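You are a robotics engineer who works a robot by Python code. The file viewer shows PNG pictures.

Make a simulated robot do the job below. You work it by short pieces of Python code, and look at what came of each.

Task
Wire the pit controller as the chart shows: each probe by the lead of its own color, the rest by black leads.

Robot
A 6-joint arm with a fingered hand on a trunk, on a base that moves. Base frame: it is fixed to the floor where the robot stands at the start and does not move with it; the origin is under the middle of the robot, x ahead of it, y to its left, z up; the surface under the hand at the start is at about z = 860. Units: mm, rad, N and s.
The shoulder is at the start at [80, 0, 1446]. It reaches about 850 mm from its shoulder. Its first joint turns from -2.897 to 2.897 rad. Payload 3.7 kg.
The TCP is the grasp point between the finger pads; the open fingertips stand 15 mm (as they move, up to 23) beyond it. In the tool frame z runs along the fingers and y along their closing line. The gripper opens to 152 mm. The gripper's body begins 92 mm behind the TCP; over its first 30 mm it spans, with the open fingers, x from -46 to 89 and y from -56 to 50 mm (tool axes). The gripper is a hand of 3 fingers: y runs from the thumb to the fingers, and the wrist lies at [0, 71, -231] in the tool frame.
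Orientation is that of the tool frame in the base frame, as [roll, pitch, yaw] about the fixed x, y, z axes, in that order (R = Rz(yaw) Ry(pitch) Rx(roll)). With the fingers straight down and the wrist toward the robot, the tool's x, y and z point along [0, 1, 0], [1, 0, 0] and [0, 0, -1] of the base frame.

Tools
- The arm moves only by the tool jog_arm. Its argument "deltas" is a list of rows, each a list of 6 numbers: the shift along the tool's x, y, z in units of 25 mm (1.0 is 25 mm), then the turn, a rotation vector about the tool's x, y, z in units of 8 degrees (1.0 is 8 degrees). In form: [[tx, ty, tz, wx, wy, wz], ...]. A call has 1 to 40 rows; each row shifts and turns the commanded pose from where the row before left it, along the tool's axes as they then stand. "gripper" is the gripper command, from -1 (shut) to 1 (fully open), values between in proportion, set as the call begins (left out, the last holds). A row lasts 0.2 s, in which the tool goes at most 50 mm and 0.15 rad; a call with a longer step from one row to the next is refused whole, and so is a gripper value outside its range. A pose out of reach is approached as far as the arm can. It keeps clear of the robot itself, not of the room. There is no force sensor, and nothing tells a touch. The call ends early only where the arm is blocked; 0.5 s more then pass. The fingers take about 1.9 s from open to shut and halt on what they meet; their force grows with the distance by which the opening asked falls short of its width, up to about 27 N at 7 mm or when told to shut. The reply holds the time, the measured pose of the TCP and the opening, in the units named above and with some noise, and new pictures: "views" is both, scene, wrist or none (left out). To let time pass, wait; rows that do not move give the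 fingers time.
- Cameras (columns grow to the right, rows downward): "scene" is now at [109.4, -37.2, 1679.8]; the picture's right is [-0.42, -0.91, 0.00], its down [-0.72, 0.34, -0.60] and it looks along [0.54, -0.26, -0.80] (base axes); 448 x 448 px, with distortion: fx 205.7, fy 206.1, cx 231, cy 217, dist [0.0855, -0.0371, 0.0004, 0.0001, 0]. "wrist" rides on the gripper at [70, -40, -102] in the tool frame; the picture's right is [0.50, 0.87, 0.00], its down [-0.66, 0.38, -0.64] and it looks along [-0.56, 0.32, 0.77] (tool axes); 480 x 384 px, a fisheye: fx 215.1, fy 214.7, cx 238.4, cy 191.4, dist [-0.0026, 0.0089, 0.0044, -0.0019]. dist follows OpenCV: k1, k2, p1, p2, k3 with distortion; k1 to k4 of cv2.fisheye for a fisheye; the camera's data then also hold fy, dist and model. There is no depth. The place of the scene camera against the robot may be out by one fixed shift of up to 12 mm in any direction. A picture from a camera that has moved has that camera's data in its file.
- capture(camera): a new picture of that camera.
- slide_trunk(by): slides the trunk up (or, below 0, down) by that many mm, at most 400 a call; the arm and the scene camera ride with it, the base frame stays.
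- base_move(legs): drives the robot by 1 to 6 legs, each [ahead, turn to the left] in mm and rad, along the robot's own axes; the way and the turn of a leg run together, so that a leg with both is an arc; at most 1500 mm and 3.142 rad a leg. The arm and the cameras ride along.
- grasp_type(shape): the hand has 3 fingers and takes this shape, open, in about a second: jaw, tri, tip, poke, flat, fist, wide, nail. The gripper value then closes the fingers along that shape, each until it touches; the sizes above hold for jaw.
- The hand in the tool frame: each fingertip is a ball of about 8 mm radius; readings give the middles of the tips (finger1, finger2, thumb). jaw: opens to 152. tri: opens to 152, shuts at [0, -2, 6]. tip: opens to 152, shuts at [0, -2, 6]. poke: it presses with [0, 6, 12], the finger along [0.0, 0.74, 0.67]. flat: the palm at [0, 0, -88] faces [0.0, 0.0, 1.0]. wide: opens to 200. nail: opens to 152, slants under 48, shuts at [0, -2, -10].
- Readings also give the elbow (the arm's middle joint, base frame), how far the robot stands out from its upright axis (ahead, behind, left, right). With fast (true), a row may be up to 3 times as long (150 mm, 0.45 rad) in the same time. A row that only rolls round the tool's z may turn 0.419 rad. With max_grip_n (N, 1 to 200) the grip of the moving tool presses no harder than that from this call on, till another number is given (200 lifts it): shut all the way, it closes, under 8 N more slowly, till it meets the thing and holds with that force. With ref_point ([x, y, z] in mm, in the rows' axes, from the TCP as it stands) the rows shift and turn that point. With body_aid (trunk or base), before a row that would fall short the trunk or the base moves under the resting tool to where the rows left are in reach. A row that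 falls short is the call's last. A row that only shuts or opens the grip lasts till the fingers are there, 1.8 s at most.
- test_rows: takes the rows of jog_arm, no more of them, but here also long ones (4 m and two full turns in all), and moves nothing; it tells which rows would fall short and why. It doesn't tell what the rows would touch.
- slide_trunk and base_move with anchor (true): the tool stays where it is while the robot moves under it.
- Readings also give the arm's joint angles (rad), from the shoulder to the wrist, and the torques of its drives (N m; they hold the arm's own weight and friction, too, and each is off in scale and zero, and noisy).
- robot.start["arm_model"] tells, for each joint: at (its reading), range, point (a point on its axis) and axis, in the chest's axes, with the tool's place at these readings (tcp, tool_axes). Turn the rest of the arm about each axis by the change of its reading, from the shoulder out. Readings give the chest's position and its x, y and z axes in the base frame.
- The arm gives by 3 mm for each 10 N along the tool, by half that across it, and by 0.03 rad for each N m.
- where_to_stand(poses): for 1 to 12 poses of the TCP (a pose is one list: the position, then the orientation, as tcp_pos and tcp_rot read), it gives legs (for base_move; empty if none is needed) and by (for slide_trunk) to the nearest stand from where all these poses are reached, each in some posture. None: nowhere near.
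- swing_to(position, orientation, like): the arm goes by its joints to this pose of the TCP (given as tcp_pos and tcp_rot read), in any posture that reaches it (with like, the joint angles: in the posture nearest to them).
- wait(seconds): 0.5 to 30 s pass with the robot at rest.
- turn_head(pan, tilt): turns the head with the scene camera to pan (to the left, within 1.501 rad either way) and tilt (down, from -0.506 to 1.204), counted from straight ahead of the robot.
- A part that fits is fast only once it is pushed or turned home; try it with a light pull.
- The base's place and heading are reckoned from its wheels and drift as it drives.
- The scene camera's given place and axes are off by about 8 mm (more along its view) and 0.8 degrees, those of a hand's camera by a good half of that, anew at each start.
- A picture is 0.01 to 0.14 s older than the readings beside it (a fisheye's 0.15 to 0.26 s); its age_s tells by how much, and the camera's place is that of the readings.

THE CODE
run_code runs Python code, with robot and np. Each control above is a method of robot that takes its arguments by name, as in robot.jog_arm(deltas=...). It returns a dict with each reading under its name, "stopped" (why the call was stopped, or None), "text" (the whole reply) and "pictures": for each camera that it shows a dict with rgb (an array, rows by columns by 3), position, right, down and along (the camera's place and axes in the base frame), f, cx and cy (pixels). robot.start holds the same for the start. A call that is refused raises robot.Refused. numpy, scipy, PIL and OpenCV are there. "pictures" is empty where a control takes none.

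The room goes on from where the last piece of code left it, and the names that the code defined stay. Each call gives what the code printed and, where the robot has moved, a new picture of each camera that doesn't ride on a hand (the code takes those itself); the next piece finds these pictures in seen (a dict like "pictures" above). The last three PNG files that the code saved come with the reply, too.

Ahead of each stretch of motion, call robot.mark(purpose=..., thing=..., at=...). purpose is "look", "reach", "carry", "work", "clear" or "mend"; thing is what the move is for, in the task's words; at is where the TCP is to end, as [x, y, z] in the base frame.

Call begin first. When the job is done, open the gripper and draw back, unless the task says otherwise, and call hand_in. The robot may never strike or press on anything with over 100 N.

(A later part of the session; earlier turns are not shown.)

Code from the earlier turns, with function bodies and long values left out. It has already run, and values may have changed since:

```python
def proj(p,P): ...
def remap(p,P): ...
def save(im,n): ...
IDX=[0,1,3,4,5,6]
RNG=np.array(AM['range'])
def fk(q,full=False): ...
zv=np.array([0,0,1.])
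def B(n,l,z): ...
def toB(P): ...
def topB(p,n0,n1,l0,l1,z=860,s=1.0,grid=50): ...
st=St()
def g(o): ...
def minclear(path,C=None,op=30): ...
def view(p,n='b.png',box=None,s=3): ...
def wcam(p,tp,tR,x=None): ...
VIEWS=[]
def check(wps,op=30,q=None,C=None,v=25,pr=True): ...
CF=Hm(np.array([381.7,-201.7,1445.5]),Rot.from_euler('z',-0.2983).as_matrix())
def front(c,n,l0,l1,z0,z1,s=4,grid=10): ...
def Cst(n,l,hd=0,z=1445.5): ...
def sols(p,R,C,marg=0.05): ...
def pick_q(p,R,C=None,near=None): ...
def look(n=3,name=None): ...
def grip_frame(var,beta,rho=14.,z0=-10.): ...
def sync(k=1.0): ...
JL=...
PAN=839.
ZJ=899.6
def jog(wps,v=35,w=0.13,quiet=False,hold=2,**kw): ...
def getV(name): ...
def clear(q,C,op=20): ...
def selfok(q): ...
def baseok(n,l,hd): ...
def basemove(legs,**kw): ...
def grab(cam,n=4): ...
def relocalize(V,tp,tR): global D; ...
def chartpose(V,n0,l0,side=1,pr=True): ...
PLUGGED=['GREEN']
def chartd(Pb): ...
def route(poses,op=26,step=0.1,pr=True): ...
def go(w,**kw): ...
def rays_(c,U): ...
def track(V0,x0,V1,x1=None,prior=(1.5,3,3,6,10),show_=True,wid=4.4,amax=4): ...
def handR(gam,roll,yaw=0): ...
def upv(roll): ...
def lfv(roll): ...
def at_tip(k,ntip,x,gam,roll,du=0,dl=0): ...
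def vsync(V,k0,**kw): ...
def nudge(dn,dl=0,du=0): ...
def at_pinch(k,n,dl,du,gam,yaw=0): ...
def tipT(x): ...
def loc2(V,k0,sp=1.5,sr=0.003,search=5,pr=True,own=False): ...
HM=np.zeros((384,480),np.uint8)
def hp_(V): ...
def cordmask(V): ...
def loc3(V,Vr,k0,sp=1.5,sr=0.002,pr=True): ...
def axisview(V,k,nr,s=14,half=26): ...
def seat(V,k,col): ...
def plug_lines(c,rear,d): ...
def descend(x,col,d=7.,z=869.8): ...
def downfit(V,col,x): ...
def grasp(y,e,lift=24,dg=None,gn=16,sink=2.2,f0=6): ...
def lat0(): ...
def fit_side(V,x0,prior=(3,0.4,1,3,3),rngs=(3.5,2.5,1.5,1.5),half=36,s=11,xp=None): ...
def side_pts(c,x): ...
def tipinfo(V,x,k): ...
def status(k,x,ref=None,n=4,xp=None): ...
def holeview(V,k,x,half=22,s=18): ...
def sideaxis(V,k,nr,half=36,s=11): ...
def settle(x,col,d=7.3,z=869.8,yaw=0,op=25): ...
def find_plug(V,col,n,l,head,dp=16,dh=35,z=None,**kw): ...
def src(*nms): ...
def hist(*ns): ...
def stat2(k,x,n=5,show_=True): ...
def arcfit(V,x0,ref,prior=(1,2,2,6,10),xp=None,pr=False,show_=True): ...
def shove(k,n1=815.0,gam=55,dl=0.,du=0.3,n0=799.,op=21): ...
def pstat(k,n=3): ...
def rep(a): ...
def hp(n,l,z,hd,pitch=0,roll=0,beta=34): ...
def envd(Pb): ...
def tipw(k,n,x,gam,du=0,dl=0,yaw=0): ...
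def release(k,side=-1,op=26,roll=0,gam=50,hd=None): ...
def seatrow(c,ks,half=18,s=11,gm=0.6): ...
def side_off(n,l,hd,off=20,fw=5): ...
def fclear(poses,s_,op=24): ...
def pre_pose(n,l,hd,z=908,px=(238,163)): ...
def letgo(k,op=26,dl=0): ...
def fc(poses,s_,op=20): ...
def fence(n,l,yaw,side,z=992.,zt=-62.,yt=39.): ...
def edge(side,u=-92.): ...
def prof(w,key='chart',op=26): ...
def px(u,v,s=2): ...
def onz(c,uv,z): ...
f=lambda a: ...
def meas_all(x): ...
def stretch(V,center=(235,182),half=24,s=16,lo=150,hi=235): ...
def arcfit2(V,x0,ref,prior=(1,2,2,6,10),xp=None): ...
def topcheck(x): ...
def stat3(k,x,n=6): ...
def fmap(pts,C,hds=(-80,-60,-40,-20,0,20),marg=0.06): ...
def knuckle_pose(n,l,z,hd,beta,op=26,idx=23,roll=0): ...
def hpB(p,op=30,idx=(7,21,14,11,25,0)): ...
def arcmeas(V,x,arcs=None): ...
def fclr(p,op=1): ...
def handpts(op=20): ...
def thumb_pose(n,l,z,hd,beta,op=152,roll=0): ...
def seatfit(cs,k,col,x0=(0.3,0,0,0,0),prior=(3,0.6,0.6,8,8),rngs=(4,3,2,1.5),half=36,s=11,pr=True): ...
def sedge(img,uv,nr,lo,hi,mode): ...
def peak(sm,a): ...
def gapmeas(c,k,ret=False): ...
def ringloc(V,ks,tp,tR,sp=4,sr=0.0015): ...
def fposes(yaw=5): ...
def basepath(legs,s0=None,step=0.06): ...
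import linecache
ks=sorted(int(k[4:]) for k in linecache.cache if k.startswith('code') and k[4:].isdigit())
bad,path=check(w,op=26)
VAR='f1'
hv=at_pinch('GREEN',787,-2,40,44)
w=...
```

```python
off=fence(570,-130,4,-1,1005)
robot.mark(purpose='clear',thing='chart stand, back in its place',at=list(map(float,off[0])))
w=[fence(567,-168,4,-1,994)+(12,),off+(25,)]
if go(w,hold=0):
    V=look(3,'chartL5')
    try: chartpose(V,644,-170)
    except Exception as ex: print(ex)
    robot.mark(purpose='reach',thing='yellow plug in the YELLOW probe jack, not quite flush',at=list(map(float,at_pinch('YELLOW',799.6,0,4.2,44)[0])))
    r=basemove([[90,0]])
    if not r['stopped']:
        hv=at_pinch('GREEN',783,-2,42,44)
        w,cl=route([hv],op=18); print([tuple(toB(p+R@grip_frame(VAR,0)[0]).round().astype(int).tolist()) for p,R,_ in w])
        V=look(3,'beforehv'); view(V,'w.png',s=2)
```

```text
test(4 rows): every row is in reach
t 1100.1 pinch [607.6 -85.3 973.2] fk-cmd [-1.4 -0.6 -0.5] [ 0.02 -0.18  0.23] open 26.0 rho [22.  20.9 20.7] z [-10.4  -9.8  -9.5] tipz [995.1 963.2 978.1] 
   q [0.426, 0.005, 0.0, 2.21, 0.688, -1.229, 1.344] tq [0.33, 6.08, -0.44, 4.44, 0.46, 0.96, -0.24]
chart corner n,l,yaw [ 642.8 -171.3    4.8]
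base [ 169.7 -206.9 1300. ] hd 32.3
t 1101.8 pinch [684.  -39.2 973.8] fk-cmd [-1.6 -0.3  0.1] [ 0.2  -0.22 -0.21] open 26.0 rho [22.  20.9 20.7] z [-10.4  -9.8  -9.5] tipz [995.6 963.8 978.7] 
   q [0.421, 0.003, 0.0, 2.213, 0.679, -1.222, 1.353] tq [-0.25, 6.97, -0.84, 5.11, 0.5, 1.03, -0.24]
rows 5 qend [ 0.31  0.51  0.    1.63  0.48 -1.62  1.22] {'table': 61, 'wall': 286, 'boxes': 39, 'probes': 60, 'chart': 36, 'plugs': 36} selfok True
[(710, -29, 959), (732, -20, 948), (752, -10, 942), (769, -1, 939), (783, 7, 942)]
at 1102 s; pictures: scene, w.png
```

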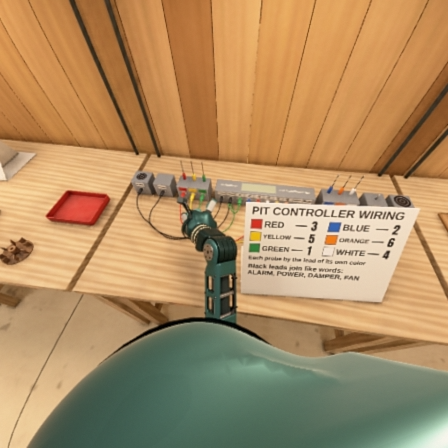

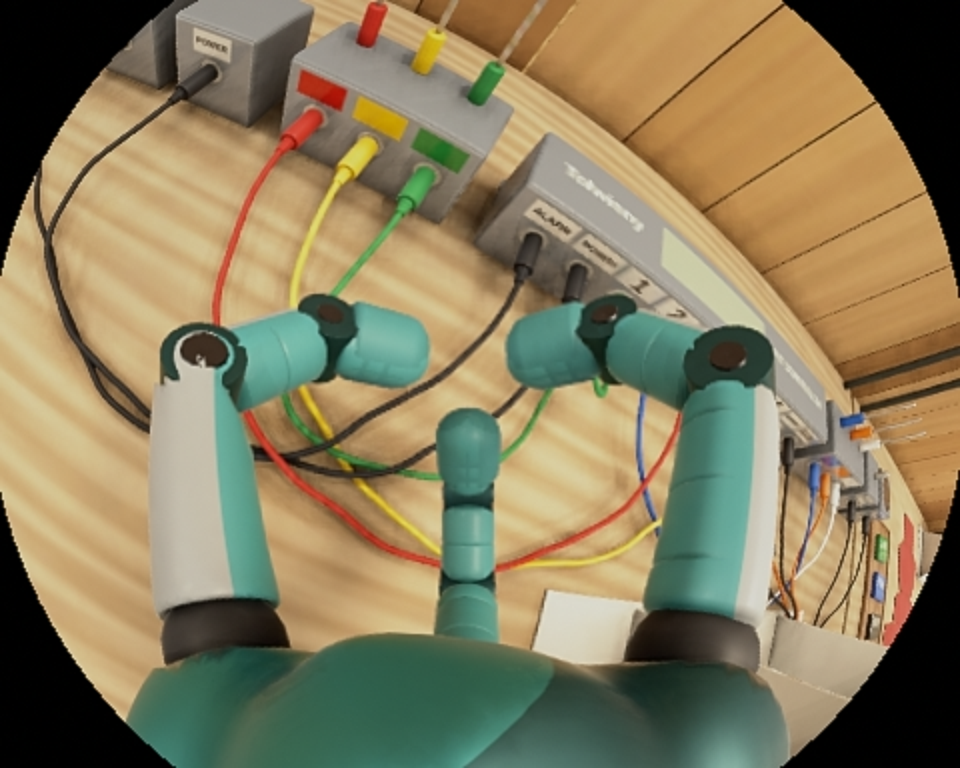

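```python
if go(w,hold=3,gripper=g(9)):
    V=look(16,'rowL'); view(V,'w.png',s=2)
    save(front(V,-100,130,855,945,s=6) if False else seatrow(V,['GREEN','YELLOW','RED'],half=30,s=7,gm=0.8),'z.png')
print([(i,p.get('name')) for i,p in enumerate(VIEWS) if p.get('name') and 'loc' in p and abs(toB(p['tp'])[1]-50)<130][-25:])
```

```text
test(5 rows): every row is in reach
t 1103.7 pinch [782.1   7.2 941.7] fk-cmd [-0.9 -0.1  0. ] [ 0.2   0.03 -0.42] open 9.3 rho [11.9 12.7 13.2] z [-10.8  -9.8 -10. ] tipz [955.4 942.1 941.5] 
   q [0.309, 0.506, 0.0, 1.632, 0.482, -1.62, 1.227] tq [-0.37, 13.54, -0.48, 4.72, 0.36, 0.83, -0.2]
[]
at 1104 s; pictures: scene, w.png, z.png
```

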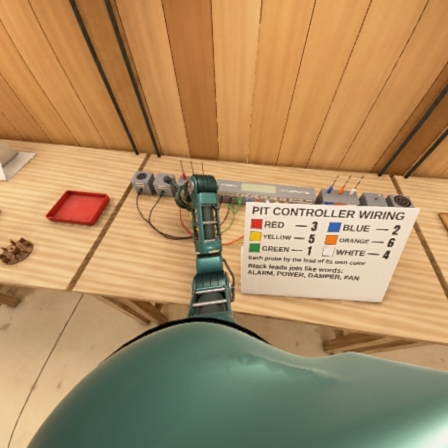

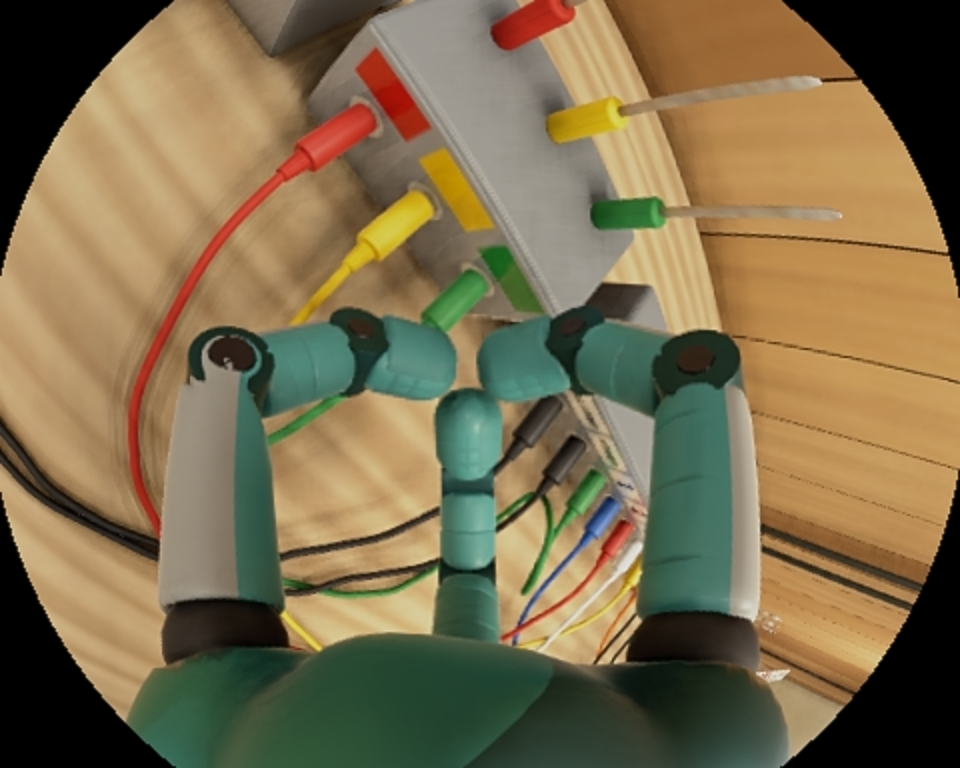

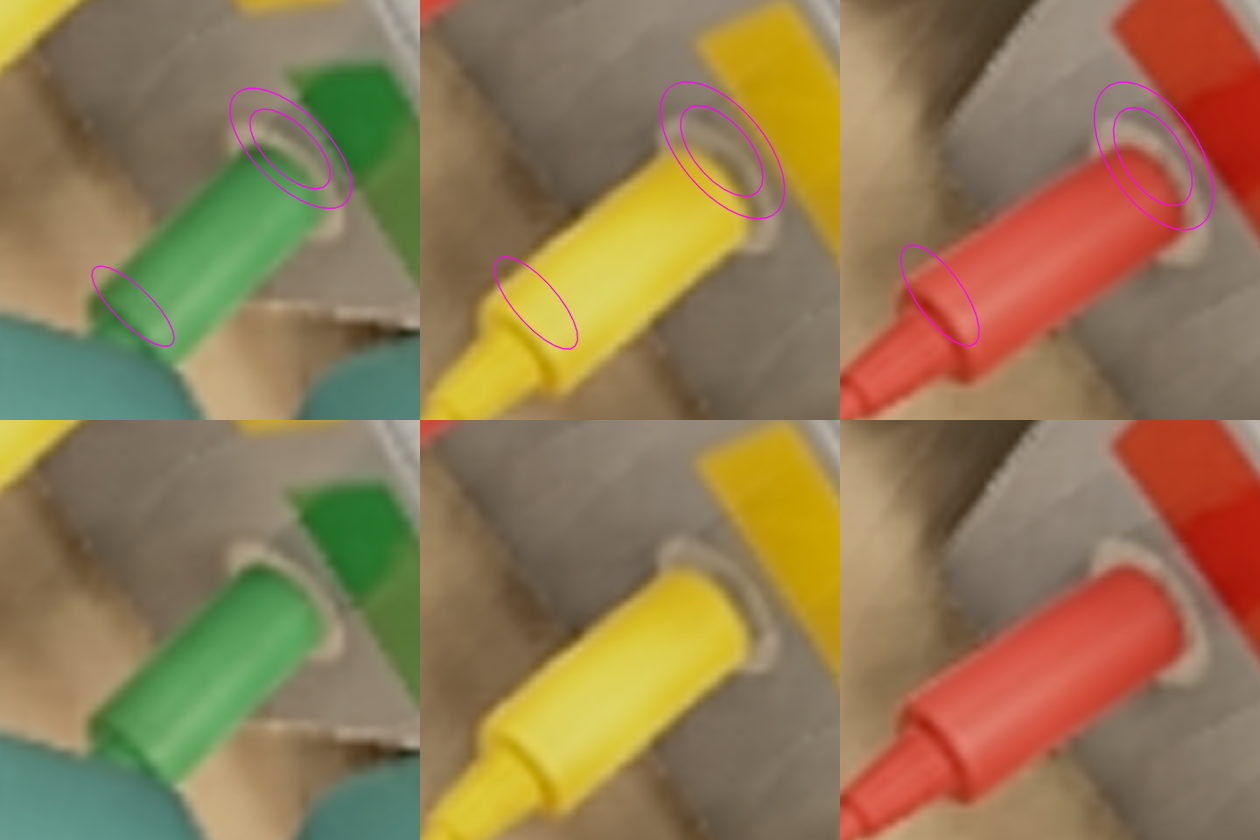

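```python
for k in('GREEN','YELLOW','RED','cALARM','cPOWER','j1'): r=gapmeas(V,k); print(k,None if r is None else (np.round(r[:5],2),r[5].round(1)))
tp,tR=ringloc(V,('GREEN','YELLOW','RED'),V['tp'],V['tR']); c=wcam(V,tp,tR)
for k in('GREEN','YELLOW','RED','cALARM','cPOWER','j1'): r=gapmeas(c,k); print(k,None if r is None else (np.round(r[:5],2),r[5].round(1)))
save(seatrow(c,['GREEN','YELLOW','RED','cALARM'],half=26,s=7,gm=0.8),'z.png')
```

```text
GREEN (array([  0.12,   0.04,   0.14, 180.04,  61.87]), array([-0.9,  4.9]))
YELLOW (array([  1.81,   0.06,   0.11, 169.34,  59.92]), array([-0.9,  5.2]))
RED (array([  0.04,   0.1 ,   0.12, 167.74,  59.6 ]), array([-0.9,  5.3]))
cALARM None
cPOWER None
j1 None
ringloc 3 [2.71 3.02 0.93] [-0.01  0.    0.02] 0.3
GREEN (array([  0.18,   0.05,   0.13, 180.67,  62.94]), array([ 0.1, -0.1]))
YELLOW (array([  1.82,   0.07,   0.11, 169.31,  60.95]), array([ 0.1, -0.2]))
RED (array([  0.08,   0.12,   0.12, 166.98,  60.51]), array([ 0.2, -0.1]))
cALARM None
cPOWER None
j1 None
at 1104 s; pictures: z.png
```

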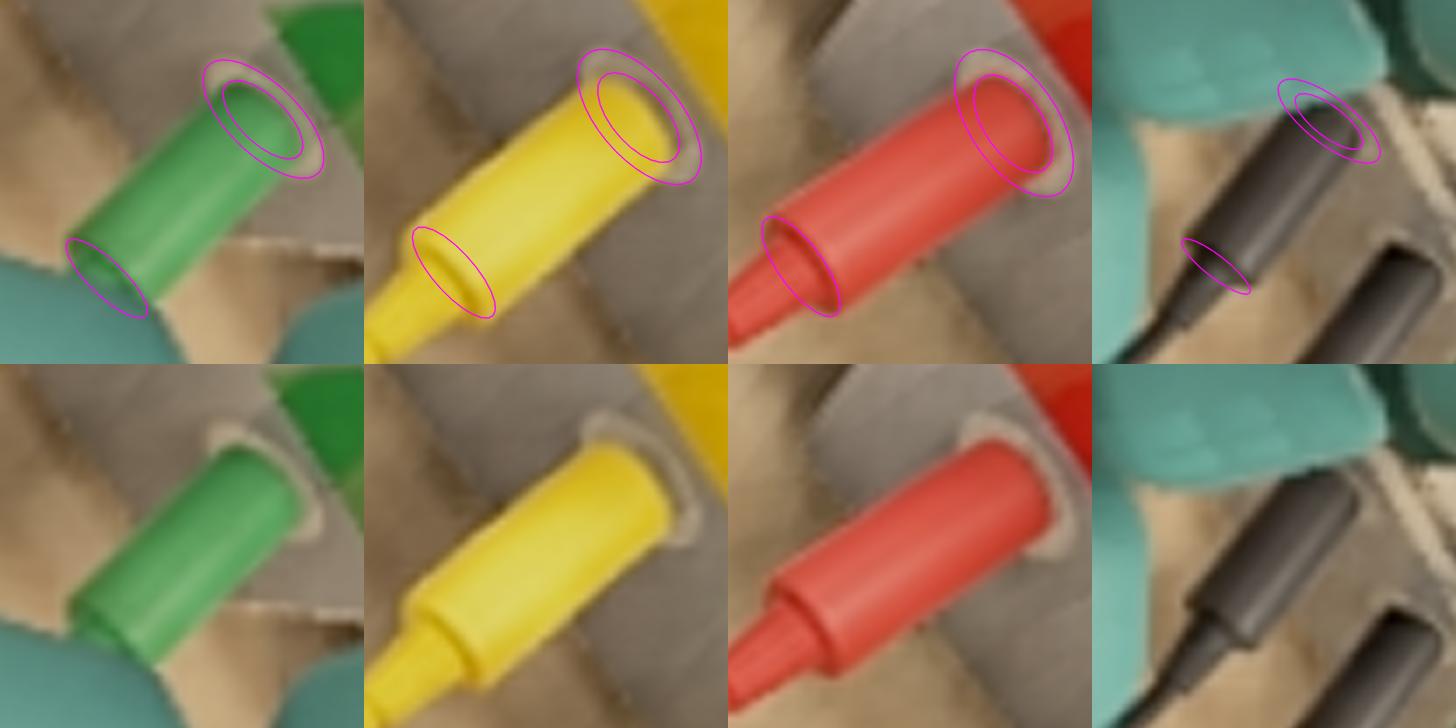

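```python
relocalize(V,tp,tR); sync(); VPRE=wcam(V,tp,tR); K='YELLOW'; PLUGGED.remove(K)
w=[at_pinch(K,792,-6,32,44)+(22,),at_pinch(K,796,0,18,44)+(14,),at_pinch(K,798.3,0,4.2,44)+(6,)]
bad,path=check(w,op=9)
robot.mark(purpose='mend',thing='yellow plug, not quite flush in the YELLOW probe jack',at=list(map(float,w[-1][0])))
if bad<0.01 and go(w,hold=2):
    V=pstat(K,6); pin=st.pin.copy(); im0=sideaxis(V,K,809.2)[:,:792]
    if abs(pin[1])<2.2 and 2.5<pin[2]<6.8:
        T0q=np.array(st.r['joint torques'])[IDX]
        robot.mark(purpose='work',thing='yellow plug home in the YELLOW probe jack',at=list(map(float,nudge(4))))
        jog([(st.cp,st.cR),(nudge(0.8,-pin[1]*0.7,-1.6),st.cR)],hold=1,gripper=g(3.5),max_grip_n=26,quiet=True)
        jog([(nudge(3,0,0),st.cR,3),(nudge(14.5,0,0),st.cR,2.8)],hold=2,quiet=True)
        V=pstat(K,8); im0=np.hstack([im0,sideaxis(V,K,811)[:,:792]])
    save(im0,'a.png')
```

```text
base [ 172.5 -204.  1300. ] hd 32.3
ik err 0.0000 margins [2.59 1.62 0.98 2.4  0.43 1.76] maxstep 0.06 qend [ 0.23  0.54  0.    1.42  0.45 -1.43  1.2 ] {'table': 32, 'wall': 274, 'boxes': 7, 'probes': 48, 'chart': 62, 'plugs': 7}
test(7 rows): every row is in reach
t 1105.7 pinch [798.6  47.6 904.5] fk-cmd [ 0.4 -1.6  0.7] [-0.35 -0.15  0.01] open 9.2 rho [11.9 12.7 13.2] z [-10.8  -9.8 -10. ] tipz [918.3 905.1 904.2] 
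   q [0.236, 0.536, 0.0, 1.428, 0.443, -1.438, 1.199] tq [-0.68, 13.75, -0.46, 4.93, 0.3, 0.54, -0.02]
  pinch [800.1  -1.9   3.7] lag [ 1.8 -1.8 -0.7] F [1.8 0.9 2.9] tips [ 10.6   5.5 -10.8 -10.8   6.6  -9.8  -0.8 -13.2 -10. ]
  pinch [802.2   0.6   3.2] lag [-11.5  -0.6   0.4] F [20.5  2.3 -1. ] tips [  4.8   2.4 -12.7  -9.4   7.2 -10.2   0.  -10.9 -10. ]
at 1109 s; pictures: scene, a.png
```

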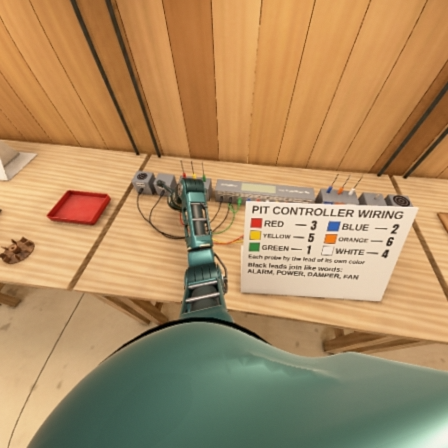

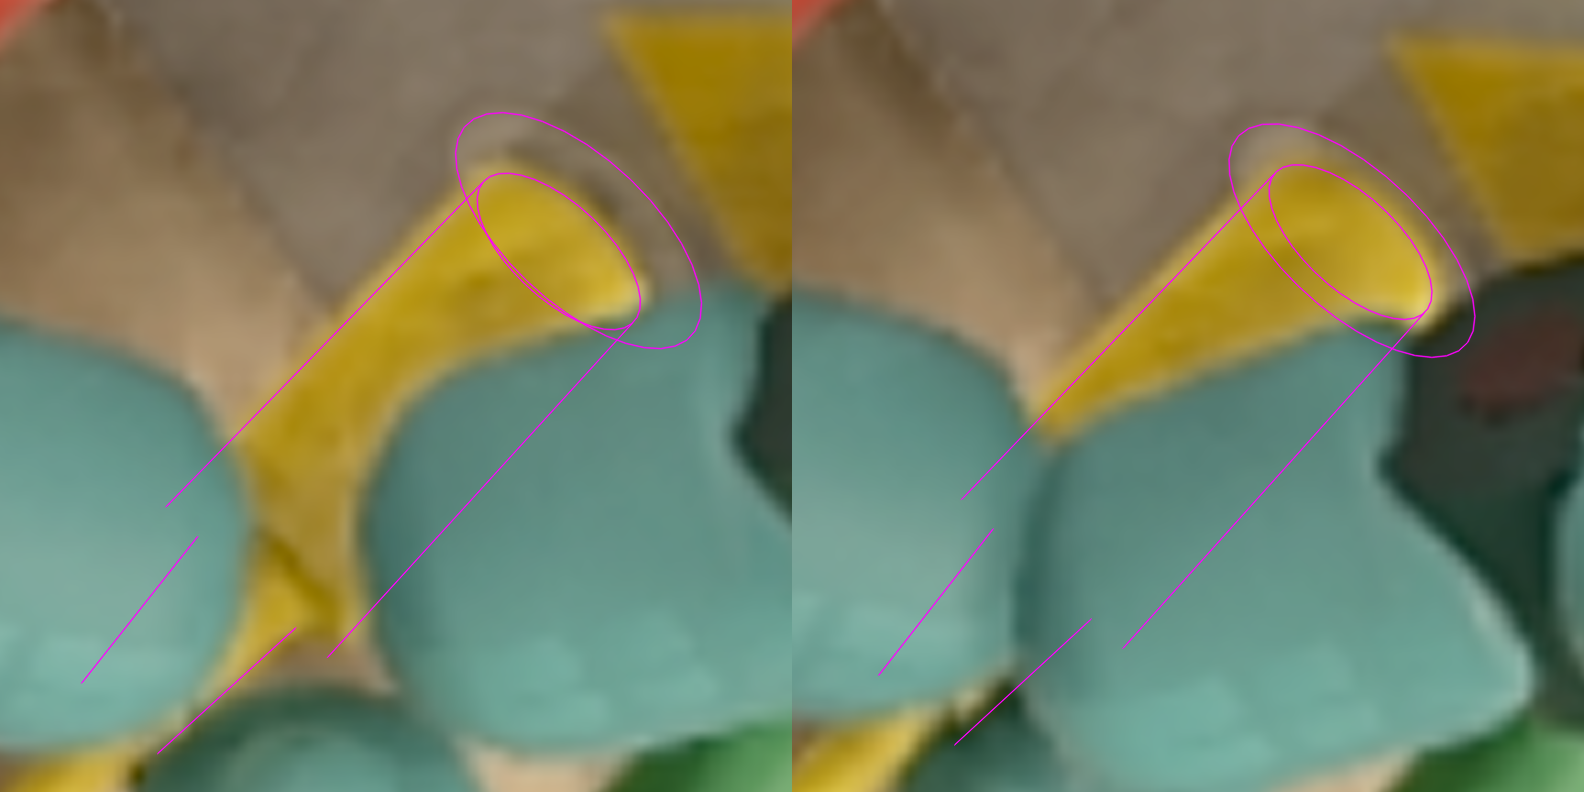

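```python
lag=st.lag.copy(); PLUGGED.append(K); hv=at_pinch('GREEN',780,0,44,44)
robot.mark(purpose='clear',thing='yellow plug in the YELLOW probe jack',at=list(map(float,hv[0])))
jog([(nudge(lag[0]-0.8,0,1.0),st.cR,7)],hold=0,quiet=True)
w=[(st.cp,st.cR),(nudge(-2.5,0,4),st.cR,5),(nudge(-5,-2,24),st.cR,12),hv+(25,)]
bad,path=check(w,op=12)
if bad<0.01 and go(w,hold=3,gripper=g(12)):
    V=look(16,'rowL2'); tp,tR=ringloc(V,('GREEN','YELLOW','RED'),V['tp'],V['tR']); c=wcam(V,tp,tR)
    for k in('GREEN','YELLOW','RED','cALARM','cPOWER','j1'): r=gapmeas(c,k); print(k,None if r is None else np.round(r[:5],2))
    save(seatrow(c,['GREEN','YELLOW','RED'],half=26,s=8,gm=0.8),'z.png'); view(V,'w.png',s=2)
```

```text
ik err 0.0001 margins [2.55 1.61 0.91 2.38 0.37 1.77] maxstep 0.09 qend [ 0.31  0.5   0.    1.66  0.48 -1.64  1.23] {'table': 31, 'wall': 270, 'boxes': 3, 'probes': 44, 'chart': 54, 'plugs': 0}
test(6 rows): every row is in reach
t 1112.2 pinch [778.3   7.7 943.5] fk-cmd [-1.7 -1.5 -0.1] [-0.14 -0.16  0.11] open 11.8 rho [14.9 14.2 13.5] z [ -9.8 -10.1  -9.6] tipz [958.6 943.8 942.8] 
   q [0.311, 0.489, 0.0, 1.67, 0.482, -1.641, 1.225] tq [-0.56, 13.61, -0.72, 4.53, 0.22, 0.84, -0.16]
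ringloc 3 [-0.06  0.86  0.57] [-0.    0.    0.02] 0.8
GREEN [  0.11   0.17   0.1  184.47  60.91]
YELLOW [ -0.08   0.05   0.12 173.66  58.91]
RED [  0.09   0.08   0.12 171.7   58.51]
cALARM None
cPOWER None
j1 None
at 1112 s; pictures: scene, z.png, w.png
```

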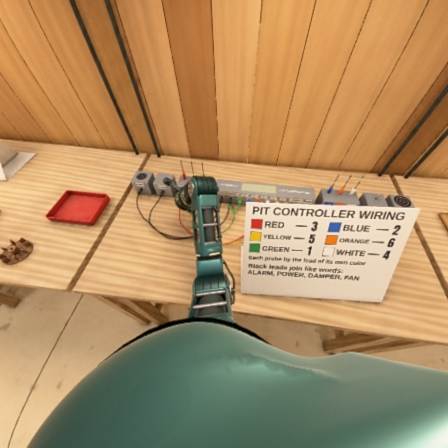

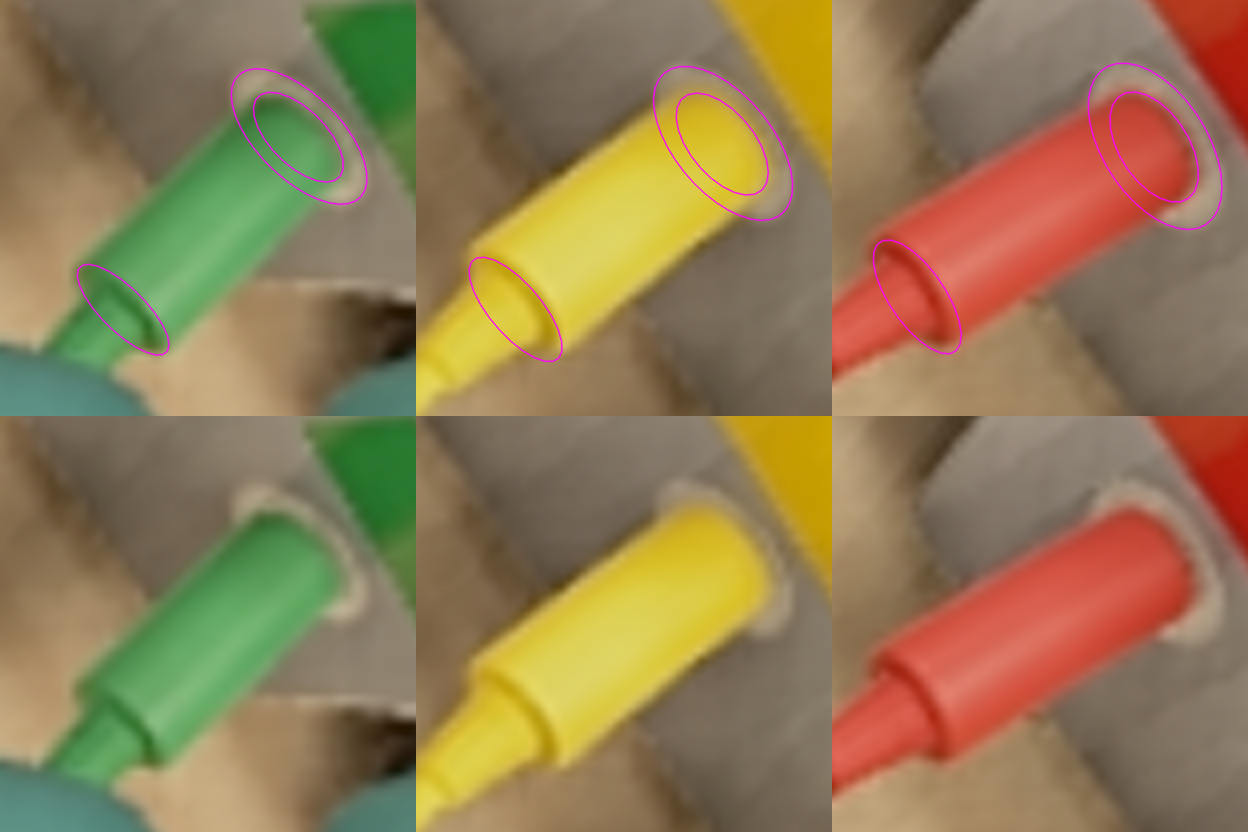

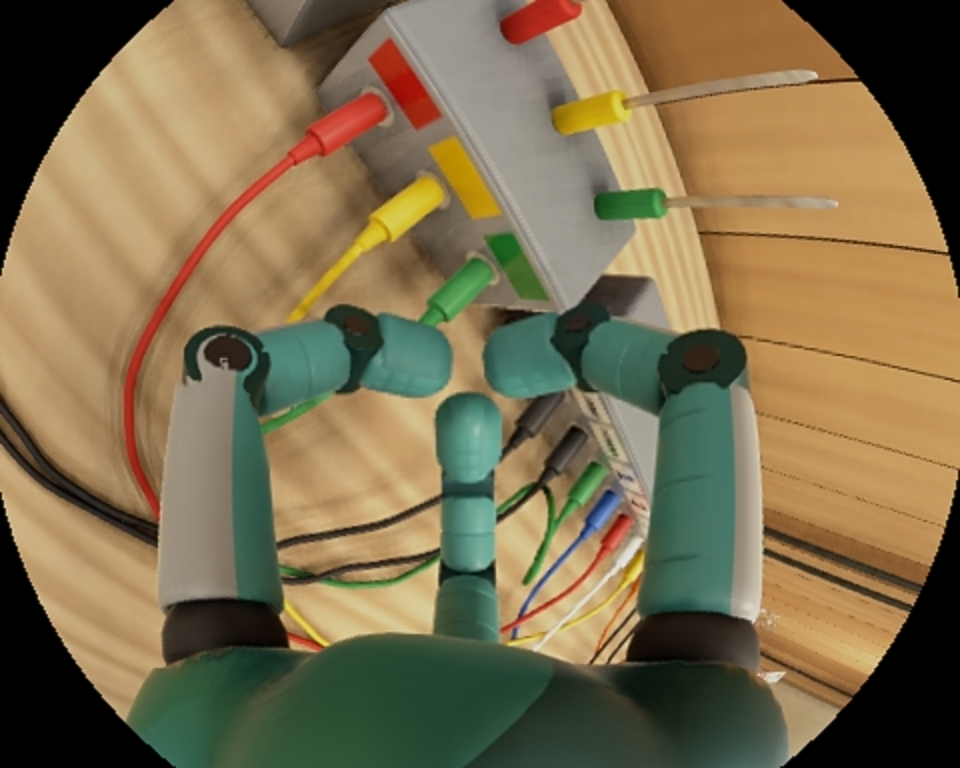

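```python
relocalize(V,tp,tR); sync()
res={}
for i,p in enumerate(VIEWS):
    if i<len(VIEWS)-60: continue
    c=wcam(p,p['tp'],p['tR'])
    for k in('j4','j6','j5','j3','j2','WHITE','ORANGE','BLUE','cDAMPER','cFAN'):
        try: r=gapmeas(c,k)
        except Exception: r=None
        if r and r[2]<0.22: res.setdefault(k,[]).append((i,p.get('name'),*np.round(r[:5],2).tolist()))
for k,v in res.items():
    print(k)
    for x in v: print('    ',x)
```

```text
base [ 172.5 -203.4 1300. ] hd 32.3
j5
     (327, 'pre', 1.93, 0.54, 0.15, 194.71, 33.26)
     (328, 'ins', 1.85, 0.49, 0.13, 194.71, 33.26)
     (329, 'pre', 1.82, 0.49, 0.15, 194.71, 33.26)
     (330, 'ins', 2.08, 0.34, 0.13, 187.58, 34.27)
     (331, 'ins', 1.42, 0.25, 0.07, 187.22, 35.11)
     (332, 'ins', 1.58, 0.17, 0.16, 182.07, 36.03)
     (333, 'ins', 1.65, 0.43, 0.17, 182.07, 36.03)
     (337, 'shove0', 1.95, 0.42, 0.19, 188.41, 33.46)
     (338, 'ins', 1.45, 0.3, 0.13, 190.39, 33.15)
     (339, 'ins', 1.21, 1.48, 0.14, 185.02, 34.81)
     (364, 'row1', 1.68, 0.09, 0.2, 156.63, 58.49)
     (373, 'row3', -0.04, 0.05, 0.12, 165.95, 60.52)
j4
     (330, 'ins', 1.43, 0.45, 0.13, 210.64, 42.62)
     (334, 'ins', -0.14, 0.89, 0.11, 204.3, 44.59)
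     (337, 'shove0', 1.91, 1.34, 0.21, 211.06, 41.86)
     (338, 'ins', 2.11, 0.64, 0.13, 212.87, 41.51)
     (339, 'ins', 2.48, 0.55, 0.13, 208.36, 43.19)
     (365, 'ins', 0.4, 0.05, 0.12, 130.09, 58.95)
     (366, 'ins', 0.41, 0.05, 0.11, 130.09, 58.95)
     (367, 'ins', 0.27, 0.09, 0.08, 129.95, 58.25)
     (368, 'ins', 0.25, 0.04, 0.1, 125.04, 60.16)
     (369, 'ins', 0.29, 0.07, 0.08, 124.64, 60.63)
     (373, 'row3', 0.56, 0.1, 0.19, 164.71, 60.27)
BLUE
     (330, 'ins', -0.42, 0.21, 0.09, 175.35, 27.87)
     (331, 'ins', -0.55, 0.2, 0.11, 172.78, 27.57)
     (332, 'ins', -0.29, 0.29, 0.15, 167.82, 28.67)
     (333, 'ins', -0.27, 0.3, 0.15, 167.82, 28.67)
     (334, 'ins', -0.46, 0.22, 0.2, 166.63, 29.17)
     (336, 'ins', 0.01, 0.3, 0.1, 160.03, 31.19)
     (337, 'shove0', -0.54, 0.22, 0.08, 178.19, 28.1)
     (338, 'ins', -0.34, 0.2, 0.12, 180.04, 27.7)
     (339, 'ins', -0.63, 0.18, 0.13, 172.72, 28.42)
WHITE
     (340, 'seat cFAN', -0.38, 0.2, 0.1, 207.41, 34.52)
     (359, 'ins', -0.46, 0.07, 0.15, 110.81, 41.09)
     (360, 'ins', -0.45, 0.07, 0.13, 110.81, 41.09)
     (361, 'ins', -0.46, 0.12, 0.17, 112.48, 41.33)
     (362, 'ins', -0.42, 0.16, 0.15, 108.87, 43.0)
     (363, 'seat DAMPER', -0.16, 0.1, 0.07, 154.51, 45.98)
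ORANGE
     (340, 'seat cFAN', -0.61, 0.22, 0.11, 193.94, 28.22)
cFAN
     (340, 'seat cFAN', -0.65, 0.38, 0.15, 200.47, 31.52)
j6
     (364, 'row1', 0.28, 0.07, 0.12, 157.5, 58.69)
     (373, 'row3', 0.41, 0.1, 0.08, 175.18, 62.21)
cDAMPER
     (364, 'row1', -0.04, 0.06, 0.14, 166.76, 60.6)
j3
     (365, 'ins', 1.44, 0.07, 0.16, 126.32, 57.92)
     (366, 'ins', 1.43, 0.06, 0.17, 126.32, 57.92)
     (367, 'ins', 1.47, 0.07, 0.08, 126.02, 57.14)
     (368, 'ins', 1.4, 0.08, 0.12, 120.76, 58.99)
     (369, 'ins', 1.3, 0.09, 0.11, 120.27, 59.46)
     (370, 'row2', 1.39, 0.12, 0.13, 155.98, 61.23)
     (373, 'row3', -0.34, 0.05, 0.12, 171.62, 61.58)
j2
     (370, 'row2', 0.19, 0.14, 0.11, 151.82, 60.37)
     (371, 'ins', 0.37, 0.27, 0.14, 131.41, 58.51)
     (372, 'ins', 0.32, 0.08, 0.14, 124.47, 59.61)
at 1112 s; pictures: none, as the robot has not moved
```

```python
CHP=dict(n=646.,l=-169.,yaw=4.5)
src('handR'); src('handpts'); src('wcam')
print(toB(c['position']).round(), toB(c['along']).round(2))
tg={k:B(PAN-5,JL[k],ZJ) for k in('j4','j6','cDAMPER','cFAN','BLUE','ORANGE','WHITE','DAMPER','FAN')}
tg.update(c1=B(690,-400,865),c2=B(700,-500,865),c3=B(700,-600,865))
camT=np.array([70,-40,-102.]); camA=np.array([-0.56,0.32,0.77])
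hm=HM.copy(); print(hm.shape,hm.mean())
save((hm*255).astype(np.uint8),'t.png')
```

```text
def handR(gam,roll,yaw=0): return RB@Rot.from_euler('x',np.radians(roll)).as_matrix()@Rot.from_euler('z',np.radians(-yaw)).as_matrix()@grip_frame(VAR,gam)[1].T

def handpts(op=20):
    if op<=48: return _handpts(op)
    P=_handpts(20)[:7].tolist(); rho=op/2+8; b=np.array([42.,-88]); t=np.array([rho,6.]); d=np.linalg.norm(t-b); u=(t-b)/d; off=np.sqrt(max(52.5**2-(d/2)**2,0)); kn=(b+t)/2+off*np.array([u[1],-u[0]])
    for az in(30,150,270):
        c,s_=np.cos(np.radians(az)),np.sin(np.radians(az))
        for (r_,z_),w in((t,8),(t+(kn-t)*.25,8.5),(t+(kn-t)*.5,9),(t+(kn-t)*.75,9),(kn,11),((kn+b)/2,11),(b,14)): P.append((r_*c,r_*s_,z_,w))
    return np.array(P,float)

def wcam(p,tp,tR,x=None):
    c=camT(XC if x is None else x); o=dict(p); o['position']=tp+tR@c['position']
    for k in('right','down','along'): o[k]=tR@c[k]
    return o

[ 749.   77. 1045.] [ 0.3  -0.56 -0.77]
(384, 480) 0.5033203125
at 1112 s; pictures: t.png
```

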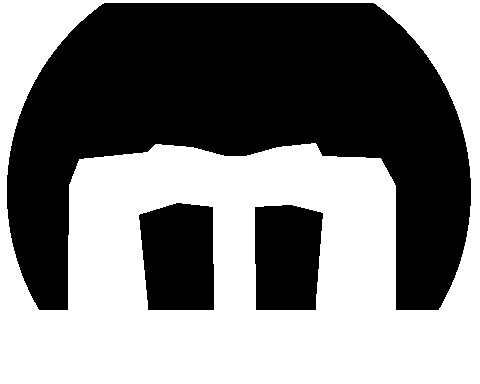

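```python
import ast
def restore(name):
    ks=sorted(int(k[4:]) for k in linecache.cache if k.startswith('code') and k[4:].isdigit())
    for k in ks[::-1]:
        s=''.join(linecache.cache['code%d'%k][2])
        if 'def %s('%name in s:
            for nd in ast.parse(s).body:
                if isinstance(nd,ast.FunctionDef) and nd.name==name:
                    code=ast.get_source_segment(s,nd); print(k,code); exec(code,globals()); return
restore('camT')
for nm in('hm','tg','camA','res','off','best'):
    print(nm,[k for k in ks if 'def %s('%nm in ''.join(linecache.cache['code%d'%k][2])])
print(toB(wcam(V,tp,tR)['position']).round())
```

```text
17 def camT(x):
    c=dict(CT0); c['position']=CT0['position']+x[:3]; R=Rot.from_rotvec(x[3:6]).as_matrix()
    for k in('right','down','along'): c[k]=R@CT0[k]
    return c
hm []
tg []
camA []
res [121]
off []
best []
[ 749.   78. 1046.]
at 1112 s; pictures: none, as the robot has not moved
```

```python
rng=np.random.default_rng(0); q0=st.q.copy(); cand=[]
TG=np.array(list(tg.values())); names=list(tg)
def visfrom(q):
    T=CF@fk(q); c=wcam(V,T[:3,3],T[:3,:3]); u=proj(c,TG); d=TG-c['position']; dist=np.linalg.norm(d,axis=1)
    ok=(d@c['along']/dist>0.45)&(u[:,0]>10)&(u[:,0]<470)&(u[:,1]>8)&(u[:,1]<375)
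    ok[ok]=HM[u[ok,1].round().astype(int),u[ok,0].round().astype(int)]==0
    for i in np.where(ok)[0]:
        P=toB(c['position']+np.linspace(0,0.95,40)[:,None]*d[i]); ok[i]=chartd(P).min()>4
    return ok,dist,c,T
for it in range(14000):
    q=q0.copy(); q[IDX]+=rng.uniform([-0.2,-0.2,-0.5,-0.8,-0.2,-0.9],[0.5,0.6,0.5,0.8,0.9,0.9])
    if (np.minimum(q-RNG[:,0],RNG[:,1]-q)[IDX]<0.1).any(): continue
    T=CF@fk(q); pb=toB(T[:3,3])
    if not(pb[2]>985 and pb[2]<1200 and pb[0]<860): continue
    ok,dist,c,T=visfrom(q)
    if ok[:9].sum()<9 or ok[9:].sum()<2: continue
    cl=clear(q,CF,26)
    if min(cl.values())<35 or not selfok(q): continue
    cand.append((dist[5]+90*np.abs(q-q0).sum(),q,pb,toB(c['position']),min(cl.values()),dist.round()))
cand.sort(key=lambda x:x[0]); print(len(cand),q0[IDX].round(2))
for x in cand[:10]: print(round(x[0]),x[1][IDX].round(2),x[2].round(),x[3].round(),x[4],x[5][[0,1,5,8]])
```

```text
6 [ 0.31  0.49  1.67  0.48 -1.64  1.23]
695 [ 0.22  0.57  1.62 -0.25 -1.57  0.98] [ 852.  -79. 1026.] [ 800.   40. 1049.] 43 [332. 399. 580. 789.]
714 [ 0.42  0.34  2.17  0.58 -1.6   1.96] [ 721.  -42. 1010.] [ 717.  -20. 1139.] 57 [355. 408. 566. 762.]
743 [ 0.23  0.45  1.95  0.34 -1.54  2.06] [746.  12. 992.] [ 754.   44. 1119.] 83 [379. 440. 610. 812.]
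767 [ 0.13  0.42  1.96 -0.21 -1.67  0.92] [ 790.  -39. 1052.] [ 720.   70. 1074.] 88 [386. 450. 626. 831.]
774 [ 0.18  0.67  1.66  0.44 -1.65  2.11] [757.  67. 996.] [ 788.  103. 1118.] 86 [421. 486. 661. 866.]
809 [ 0.22  0.55  1.91  0.65 -1.82  2.07] [696.  64. 999.] [ 721.   98. 1124.] 85 [433. 495. 667. 869.]
at 1112 s; pictures: none, as the robot has not moved
```

```python
def rect(c,ctr,fov=50,N=700):
    a=ctr-c['position']; a/=np.linalg.norm(a); r_=np.cross(a,zv); r_/=np.linalg.norm(r_); d_=np.cross(a,r_)
    t=np.linspace(-1,1,N)*np.tan(np.radians(fov/2))
    return remap(c,c['position']+300*(a+t[None,:,None]*r_+t[:,None,None]*d_))
ims=[rect(getV(nm),B(770,-480,880),fov=48,N=620) for nm in('chartL4','chartL5','beforehv')]
save(np.hstack(ims),'t.png')
```

```text
at 1112 s; pictures: t.png
```

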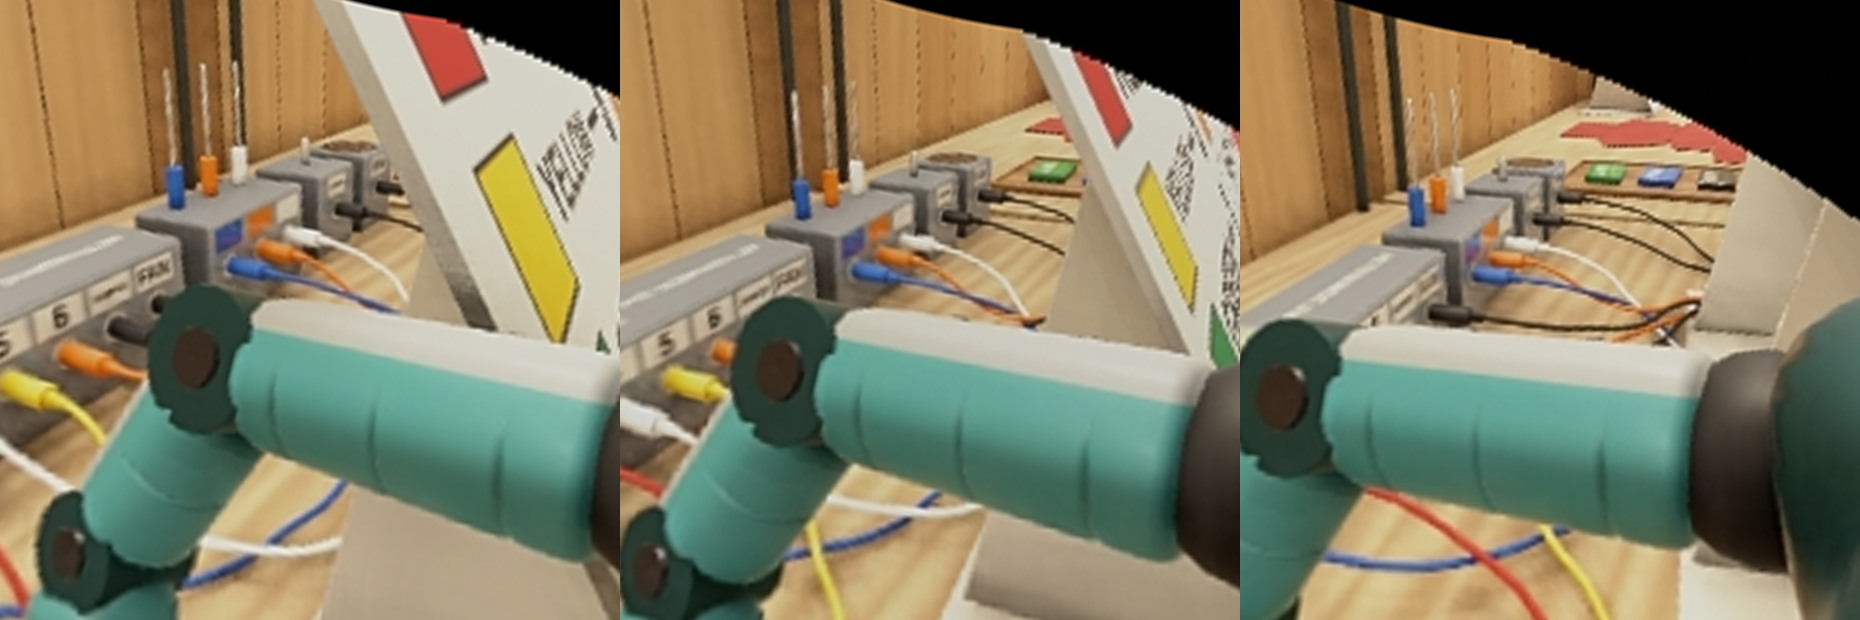

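```python
cand=[]
for it in range(30000):
    q=q0.copy(); q[IDX]+=rng.uniform([0.0,-0.1,-0.6,-0.9,-0.3,-0.6],[0.8,0.9,0.5,0.9,1.0,1.2])
    if (np.minimum(q-RNG[:,0],RNG[:,1]-q)[IDX]<0.1).any(): continue
    T=CF@fk(q); pb=toB(T[:3,3])
    if not(pb[2]>1020 and pb[2]<1300 and pb[0]<900 and pb[1]<-60): continue
    ok,dist,c,T=visfrom(q)
    if ok[:9].sum()<9 or ok[9:].sum()<3: continue
    cl=clear(q,CF,26)
    if min(cl.values())<40 or not selfok(q): continue
    cand.append((dist[5]+50*np.abs(q-q0).sum(),q,pb,toB(c['position']),min(cl.values()),dist.round()))
cand.sort(key=lambda x:x[0]); print(len(cand),q0[IDX].round(2))
for x in cand[:12]: print(round(x[0]),x[1][IDX].round(2),x[2].round(),x[3].round(),x[4],x[5][[0,1,5,8]])
```

```text
3 [ 0.31  0.49  1.67  0.48 -1.64  1.23]
625 [ 0.56  1.2   1.09  0.06 -1.9   2.37] [ 816. -212. 1120.] [ 904. -197. 1216.] 42 [329. 349. 457. 627.]
685 [ 0.45  1.23  1.15 -0.19 -1.9   2.18] [ 830. -206. 1173.] [ 906. -158. 1268.] 59 [388. 413. 521. 687.]
707 [ 0.44  1.26  1.13 -0.3  -1.81  2.23] [ 842. -217. 1199.] [ 912. -170. 1300.] 69 [417. 438. 537. 696.]
at 1112 s; pictures: none, as the robot has not moved
```

```python
HP=handpts(152)[7:]; 
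seg=[]
for f in range(3):
    P=HP[7*f:7*f+7]
    for a,b in zip(P[:-1],P[1:]): seg+=[a,(a+b)/2]
    seg.append(P[-1])
seg=np.array(seg); c0=wcam(V,np.zeros(3),np.eye(3))
uu,vv=np.meshgrid(np.arange(480.),np.arange(384.)); d=rays_(c0,np.c_[uu.ravel(),vv.ravel()]); d/=np.linalg.norm(d,axis=1,keepdims=True)
M=np.zeros(len(d),bool)
for s_ in seg:
    v_=s_[:3]-c0['position']; t=d@v_; M|=(t>0)&(v_@v_-t*t<(s_[3]+1.5)**2)
M=M.reshape(384,480)|(vv>305)|(np.hypot(uu-238,vv-191)>228); HMO=M
def visfrom(q):
    T=CF@fk(q); c=wcam(V,T[:3,3],T[:3,:3]); u=proj(c,TG); d=TG-c['position']; dist=np.linalg.norm(d,axis=1)
    ok=(d@c['along']/dist>0.45)&(u[:,0]>10)&(u[:,0]<470)&(u[:,1]>8)&(u[:,1]<375)
    ok[ok]=~HMO[u[ok,1].round().astype(int),u[ok,0].round().astype(int)]
    for i in np.where(ok)[0]:
        P=toB(c['position']+np.linspace(0,0.95,40)[:,None]*d[i]); ok[i]=chartd(P).min()>4
    return ok,dist,c,T
cand=[]
for it in range(25000):
    q=q0.copy(); q[IDX]+=rng.uniform([0.0,-0.2,-0.6,-0.9,-0.3,-0.6],[0.7,0.8,0.5,0.9,1.0,1.2])
    if (np.minimum(q-RNG[:,0],RNG[:,1]-q)[IDX]<0.1).any(): continue
    T=CF@fk(q); pb=toB(T[:3,3])
    if not(pb[2]>1020 and pb[2]<1300 and pb[0]<900 and pb[1]<-40): continue
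    ok,dist,c,T=visfrom(q)
    if ok[:9].sum()<9 or ok[9:].sum()<3: continue
    cl=clear(q,CF,152)
    if min(cl.values())<35 or not selfok(q): continue
    cand.append((dist[5]+50*np.abs(q-q0).sum(),q,pb,toB(c['position']),min(cl.values()),dist.round()))
cand.sort(key=lambda x:x[0]); print(len(cand),q0[IDX].round(2))
for x in cand[:14]: print(round(x[0]),x[1][IDX].round(2),x[2].round(),x[3].round(),x[4],x[5][[0,1,5,8]])
save((HMO*255).astype(np.uint8),'t.png')
```

```text
139 [ 0.31  0.49  1.67  0.48 -1.64  1.23]
518 [ 0.97  1.01  1.5   0.47 -1.65  1.94] [ 845. -399. 1158.] [ 864. -370. 1284.] 35 [403. 388. 414. 530.]
529 [ 1.    0.74  1.95  0.45 -1.5   2.13] [ 795. -392. 1154.] [ 782. -373. 1284.] 48 [405. 390. 414. 529.]
543 [ 0.95  0.77  1.89  0.73 -1.87  1.6 ] [ 803. -314. 1136.] [ 789. -255. 1252.] 38 [355. 363. 443. 596.]
543 [ 0.95  0.71  1.94  0.21 -1.34  2.38] [ 797. -404. 1148.] [ 775. -399. 1277.] 39 [409. 389. 401. 508.]
543 [ 0.87  1.12  1.32  0.28 -1.8   2.31] [ 817. -353. 1139.] [ 877. -356. 1256.] 40 [373. 360. 394. 521.]
545 [ 0.99  1.07  1.54  0.25 -1.84  2.41] [ 773. -416. 1161.] [ 817. -431. 1283.] 51 [423. 398. 394. 489.]
549 [ 0.71  0.49  2.16  0.14 -1.43  2.07] [ 775. -289. 1106.] [ 761. -247. 1230.] 36 [339. 348. 434. 593.]
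553 [ 1.    1.1   1.21  0.28 -1.32  2.36] [ 869. -450. 1144.] [ 883. -464. 1274.] 40 [432. 401. 382. 464.]
554 [ 0.98  0.81  1.87  0.72 -1.7   1.76] [ 818. -336. 1167.] [ 801. -292. 1289.] 42 [393. 393. 452. 590.]
565 [ 0.91  1.04  1.58  0.16 -1.68  2.38] [ 813. -396. 1180.] [ 838. -397. 1308.] 39 [433. 415. 427. 529.]
567 [ 0.74  0.62  2.16  0.2  -1.67  1.71] [ 781. -306. 1163.] [ 768. -228. 1268.] 38 [375. 387. 474. 629.]
572 [ 0.43  0.56  1.97 -0.17 -1.62  1.51] [ 807. -214. 1104.] [ 804. -106. 1179.] 38 [318. 358. 500. 688.]
573 [ 0.33  0.49  1.89 -0.14 -1.82  1.24] [ 784. -153. 1022.] [ 771.  -35. 1076.] 44 [289. 348. 520. 724.]
574 [ 0.77  0.63  2.14  0.02 -1.52  2.31] [ 765. -333. 1146.] [ 754. -310. 1275.] 38 [388. 384. 437. 572.]
at 1112 s; pictures: t.png
```

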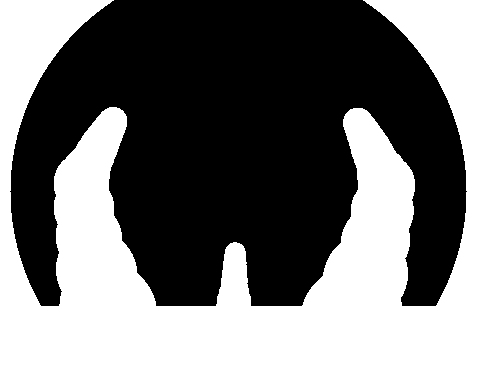

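```python
cand=[]
for it in range(14000):
    q=q0.copy(); q[IDX]+=rng.uniform([0.0,-0.15,0.1,-0.7,-0.2,-0.1],[0.4,0.4,0.6,0.2,0.4,0.9])
    if (np.minimum(q-RNG[:,0],RNG[:,1]-q)[IDX]<0.1).any(): continue
    T=CF@fk(q); pb=toB(T[:3,3])
    if not(pb[2]>1060 and pb[2]<1300 and pb[0]<860 and pb[1]<-60): continue
    ok,dist,c,T=visfrom(q)
    if ok[:9].sum()<9 or ok[9:].sum()<3: continue
    cl=clear(q,CF,152)
    if min(cl.values())<55 or not selfok(q): continue
    cand.append((dist[5]+60*np.abs(q-q0).sum(),q,pb,toB(c['position']),min(cl.values()),dist.round()))
cand.sort(key=lambda x:x[0]); print(len(cand))
for x in cand[:8]: print(round(x[0]),x[1][IDX].round(2),x[2].round(),x[3].round(),x[4],x[5][[0,1,5,8]])
T=CF@fk(cand[0][1]); up=(st.cp+B(-25,0,70),st.cR)
w,cl=route([up,(T[:3,3],T[:3,:3])],op=152); print([tuple(toB(p).round().astype(int).tolist()) for p,R,_ in w]); print(prof(w))
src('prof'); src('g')
```

```text
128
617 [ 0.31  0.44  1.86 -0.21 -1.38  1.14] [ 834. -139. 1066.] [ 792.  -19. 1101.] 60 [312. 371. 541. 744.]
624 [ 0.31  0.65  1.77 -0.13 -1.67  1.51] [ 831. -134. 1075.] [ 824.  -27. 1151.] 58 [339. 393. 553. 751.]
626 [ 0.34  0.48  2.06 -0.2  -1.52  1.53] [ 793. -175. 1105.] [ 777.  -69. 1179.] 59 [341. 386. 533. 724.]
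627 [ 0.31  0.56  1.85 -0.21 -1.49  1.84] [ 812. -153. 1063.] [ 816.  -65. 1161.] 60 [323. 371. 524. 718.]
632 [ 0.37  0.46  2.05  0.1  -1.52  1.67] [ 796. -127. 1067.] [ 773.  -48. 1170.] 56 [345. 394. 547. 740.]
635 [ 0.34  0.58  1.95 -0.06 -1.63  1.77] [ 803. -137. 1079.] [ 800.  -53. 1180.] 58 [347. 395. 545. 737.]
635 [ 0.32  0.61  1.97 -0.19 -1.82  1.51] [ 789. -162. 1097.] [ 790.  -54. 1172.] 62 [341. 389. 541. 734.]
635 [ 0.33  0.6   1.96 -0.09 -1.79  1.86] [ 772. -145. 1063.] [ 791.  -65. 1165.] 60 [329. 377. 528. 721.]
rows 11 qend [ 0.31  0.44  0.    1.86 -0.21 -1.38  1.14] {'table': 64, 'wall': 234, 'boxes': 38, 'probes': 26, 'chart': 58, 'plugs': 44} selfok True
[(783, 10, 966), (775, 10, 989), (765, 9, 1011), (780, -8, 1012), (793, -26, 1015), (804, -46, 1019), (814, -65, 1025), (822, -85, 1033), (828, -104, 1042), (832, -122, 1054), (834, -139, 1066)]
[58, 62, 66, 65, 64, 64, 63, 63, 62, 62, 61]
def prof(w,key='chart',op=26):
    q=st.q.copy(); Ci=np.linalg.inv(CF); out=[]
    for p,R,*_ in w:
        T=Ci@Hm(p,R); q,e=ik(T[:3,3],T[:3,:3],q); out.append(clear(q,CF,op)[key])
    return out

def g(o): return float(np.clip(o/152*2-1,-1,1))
at 1112 s; pictures: none, as the robot has not moved
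```

```python
T=CF@fk(cand[2][1]); up=(st.cp+B(-45,-10,85),st.cR)
w,cl=route([up,(T[:3,3],T[:3,:3])],op=152)
robot.mark(purpose='clear',thing='wired pit controller, with a last look behind the chart',at=list(map(float,T[:3,3])))
if min(cl.values())>25 and go(w,hold=3,gripper=1.0):
    V=look(16,'final1'); view(V,'w.png',s=2)
    save(rect(V,B(760,-470,880),fov=52,N=1000),'t.png')
    save(topB(V,600,900,-800,100,z=880,s=1.7,grid=50),'t0.png')
```

```text
rows 11 qend [ 0.34  0.48  0.    2.06 -0.2  -1.52  1.53] {'table': 70, 'wall': 258, 'boxes': 81, 'probes': 32, 'chart': 58, 'plugs': 52} selfok True
test(11 rows): every row is in reach
t 1115.1 pinch [ 787.1 -166.7 1102.1] fk-cmd [2.  0.6 1. ] [ 0.03 -0.08  0.23] open 151.2 rho [84.  84.5 83.7] z [5.9 7.2 5.7] tipz [1183.9 1060.8 1066.5] 
   q [0.344, 0.48, 0.0, 2.051, -0.199, -1.522, 1.531] tq [-0.39, 12.2, -0.58, 3.96, -0.24, 1.21, -0.23]
at 1115 s; pictures: scene, w.png, t.png, t0.png
```

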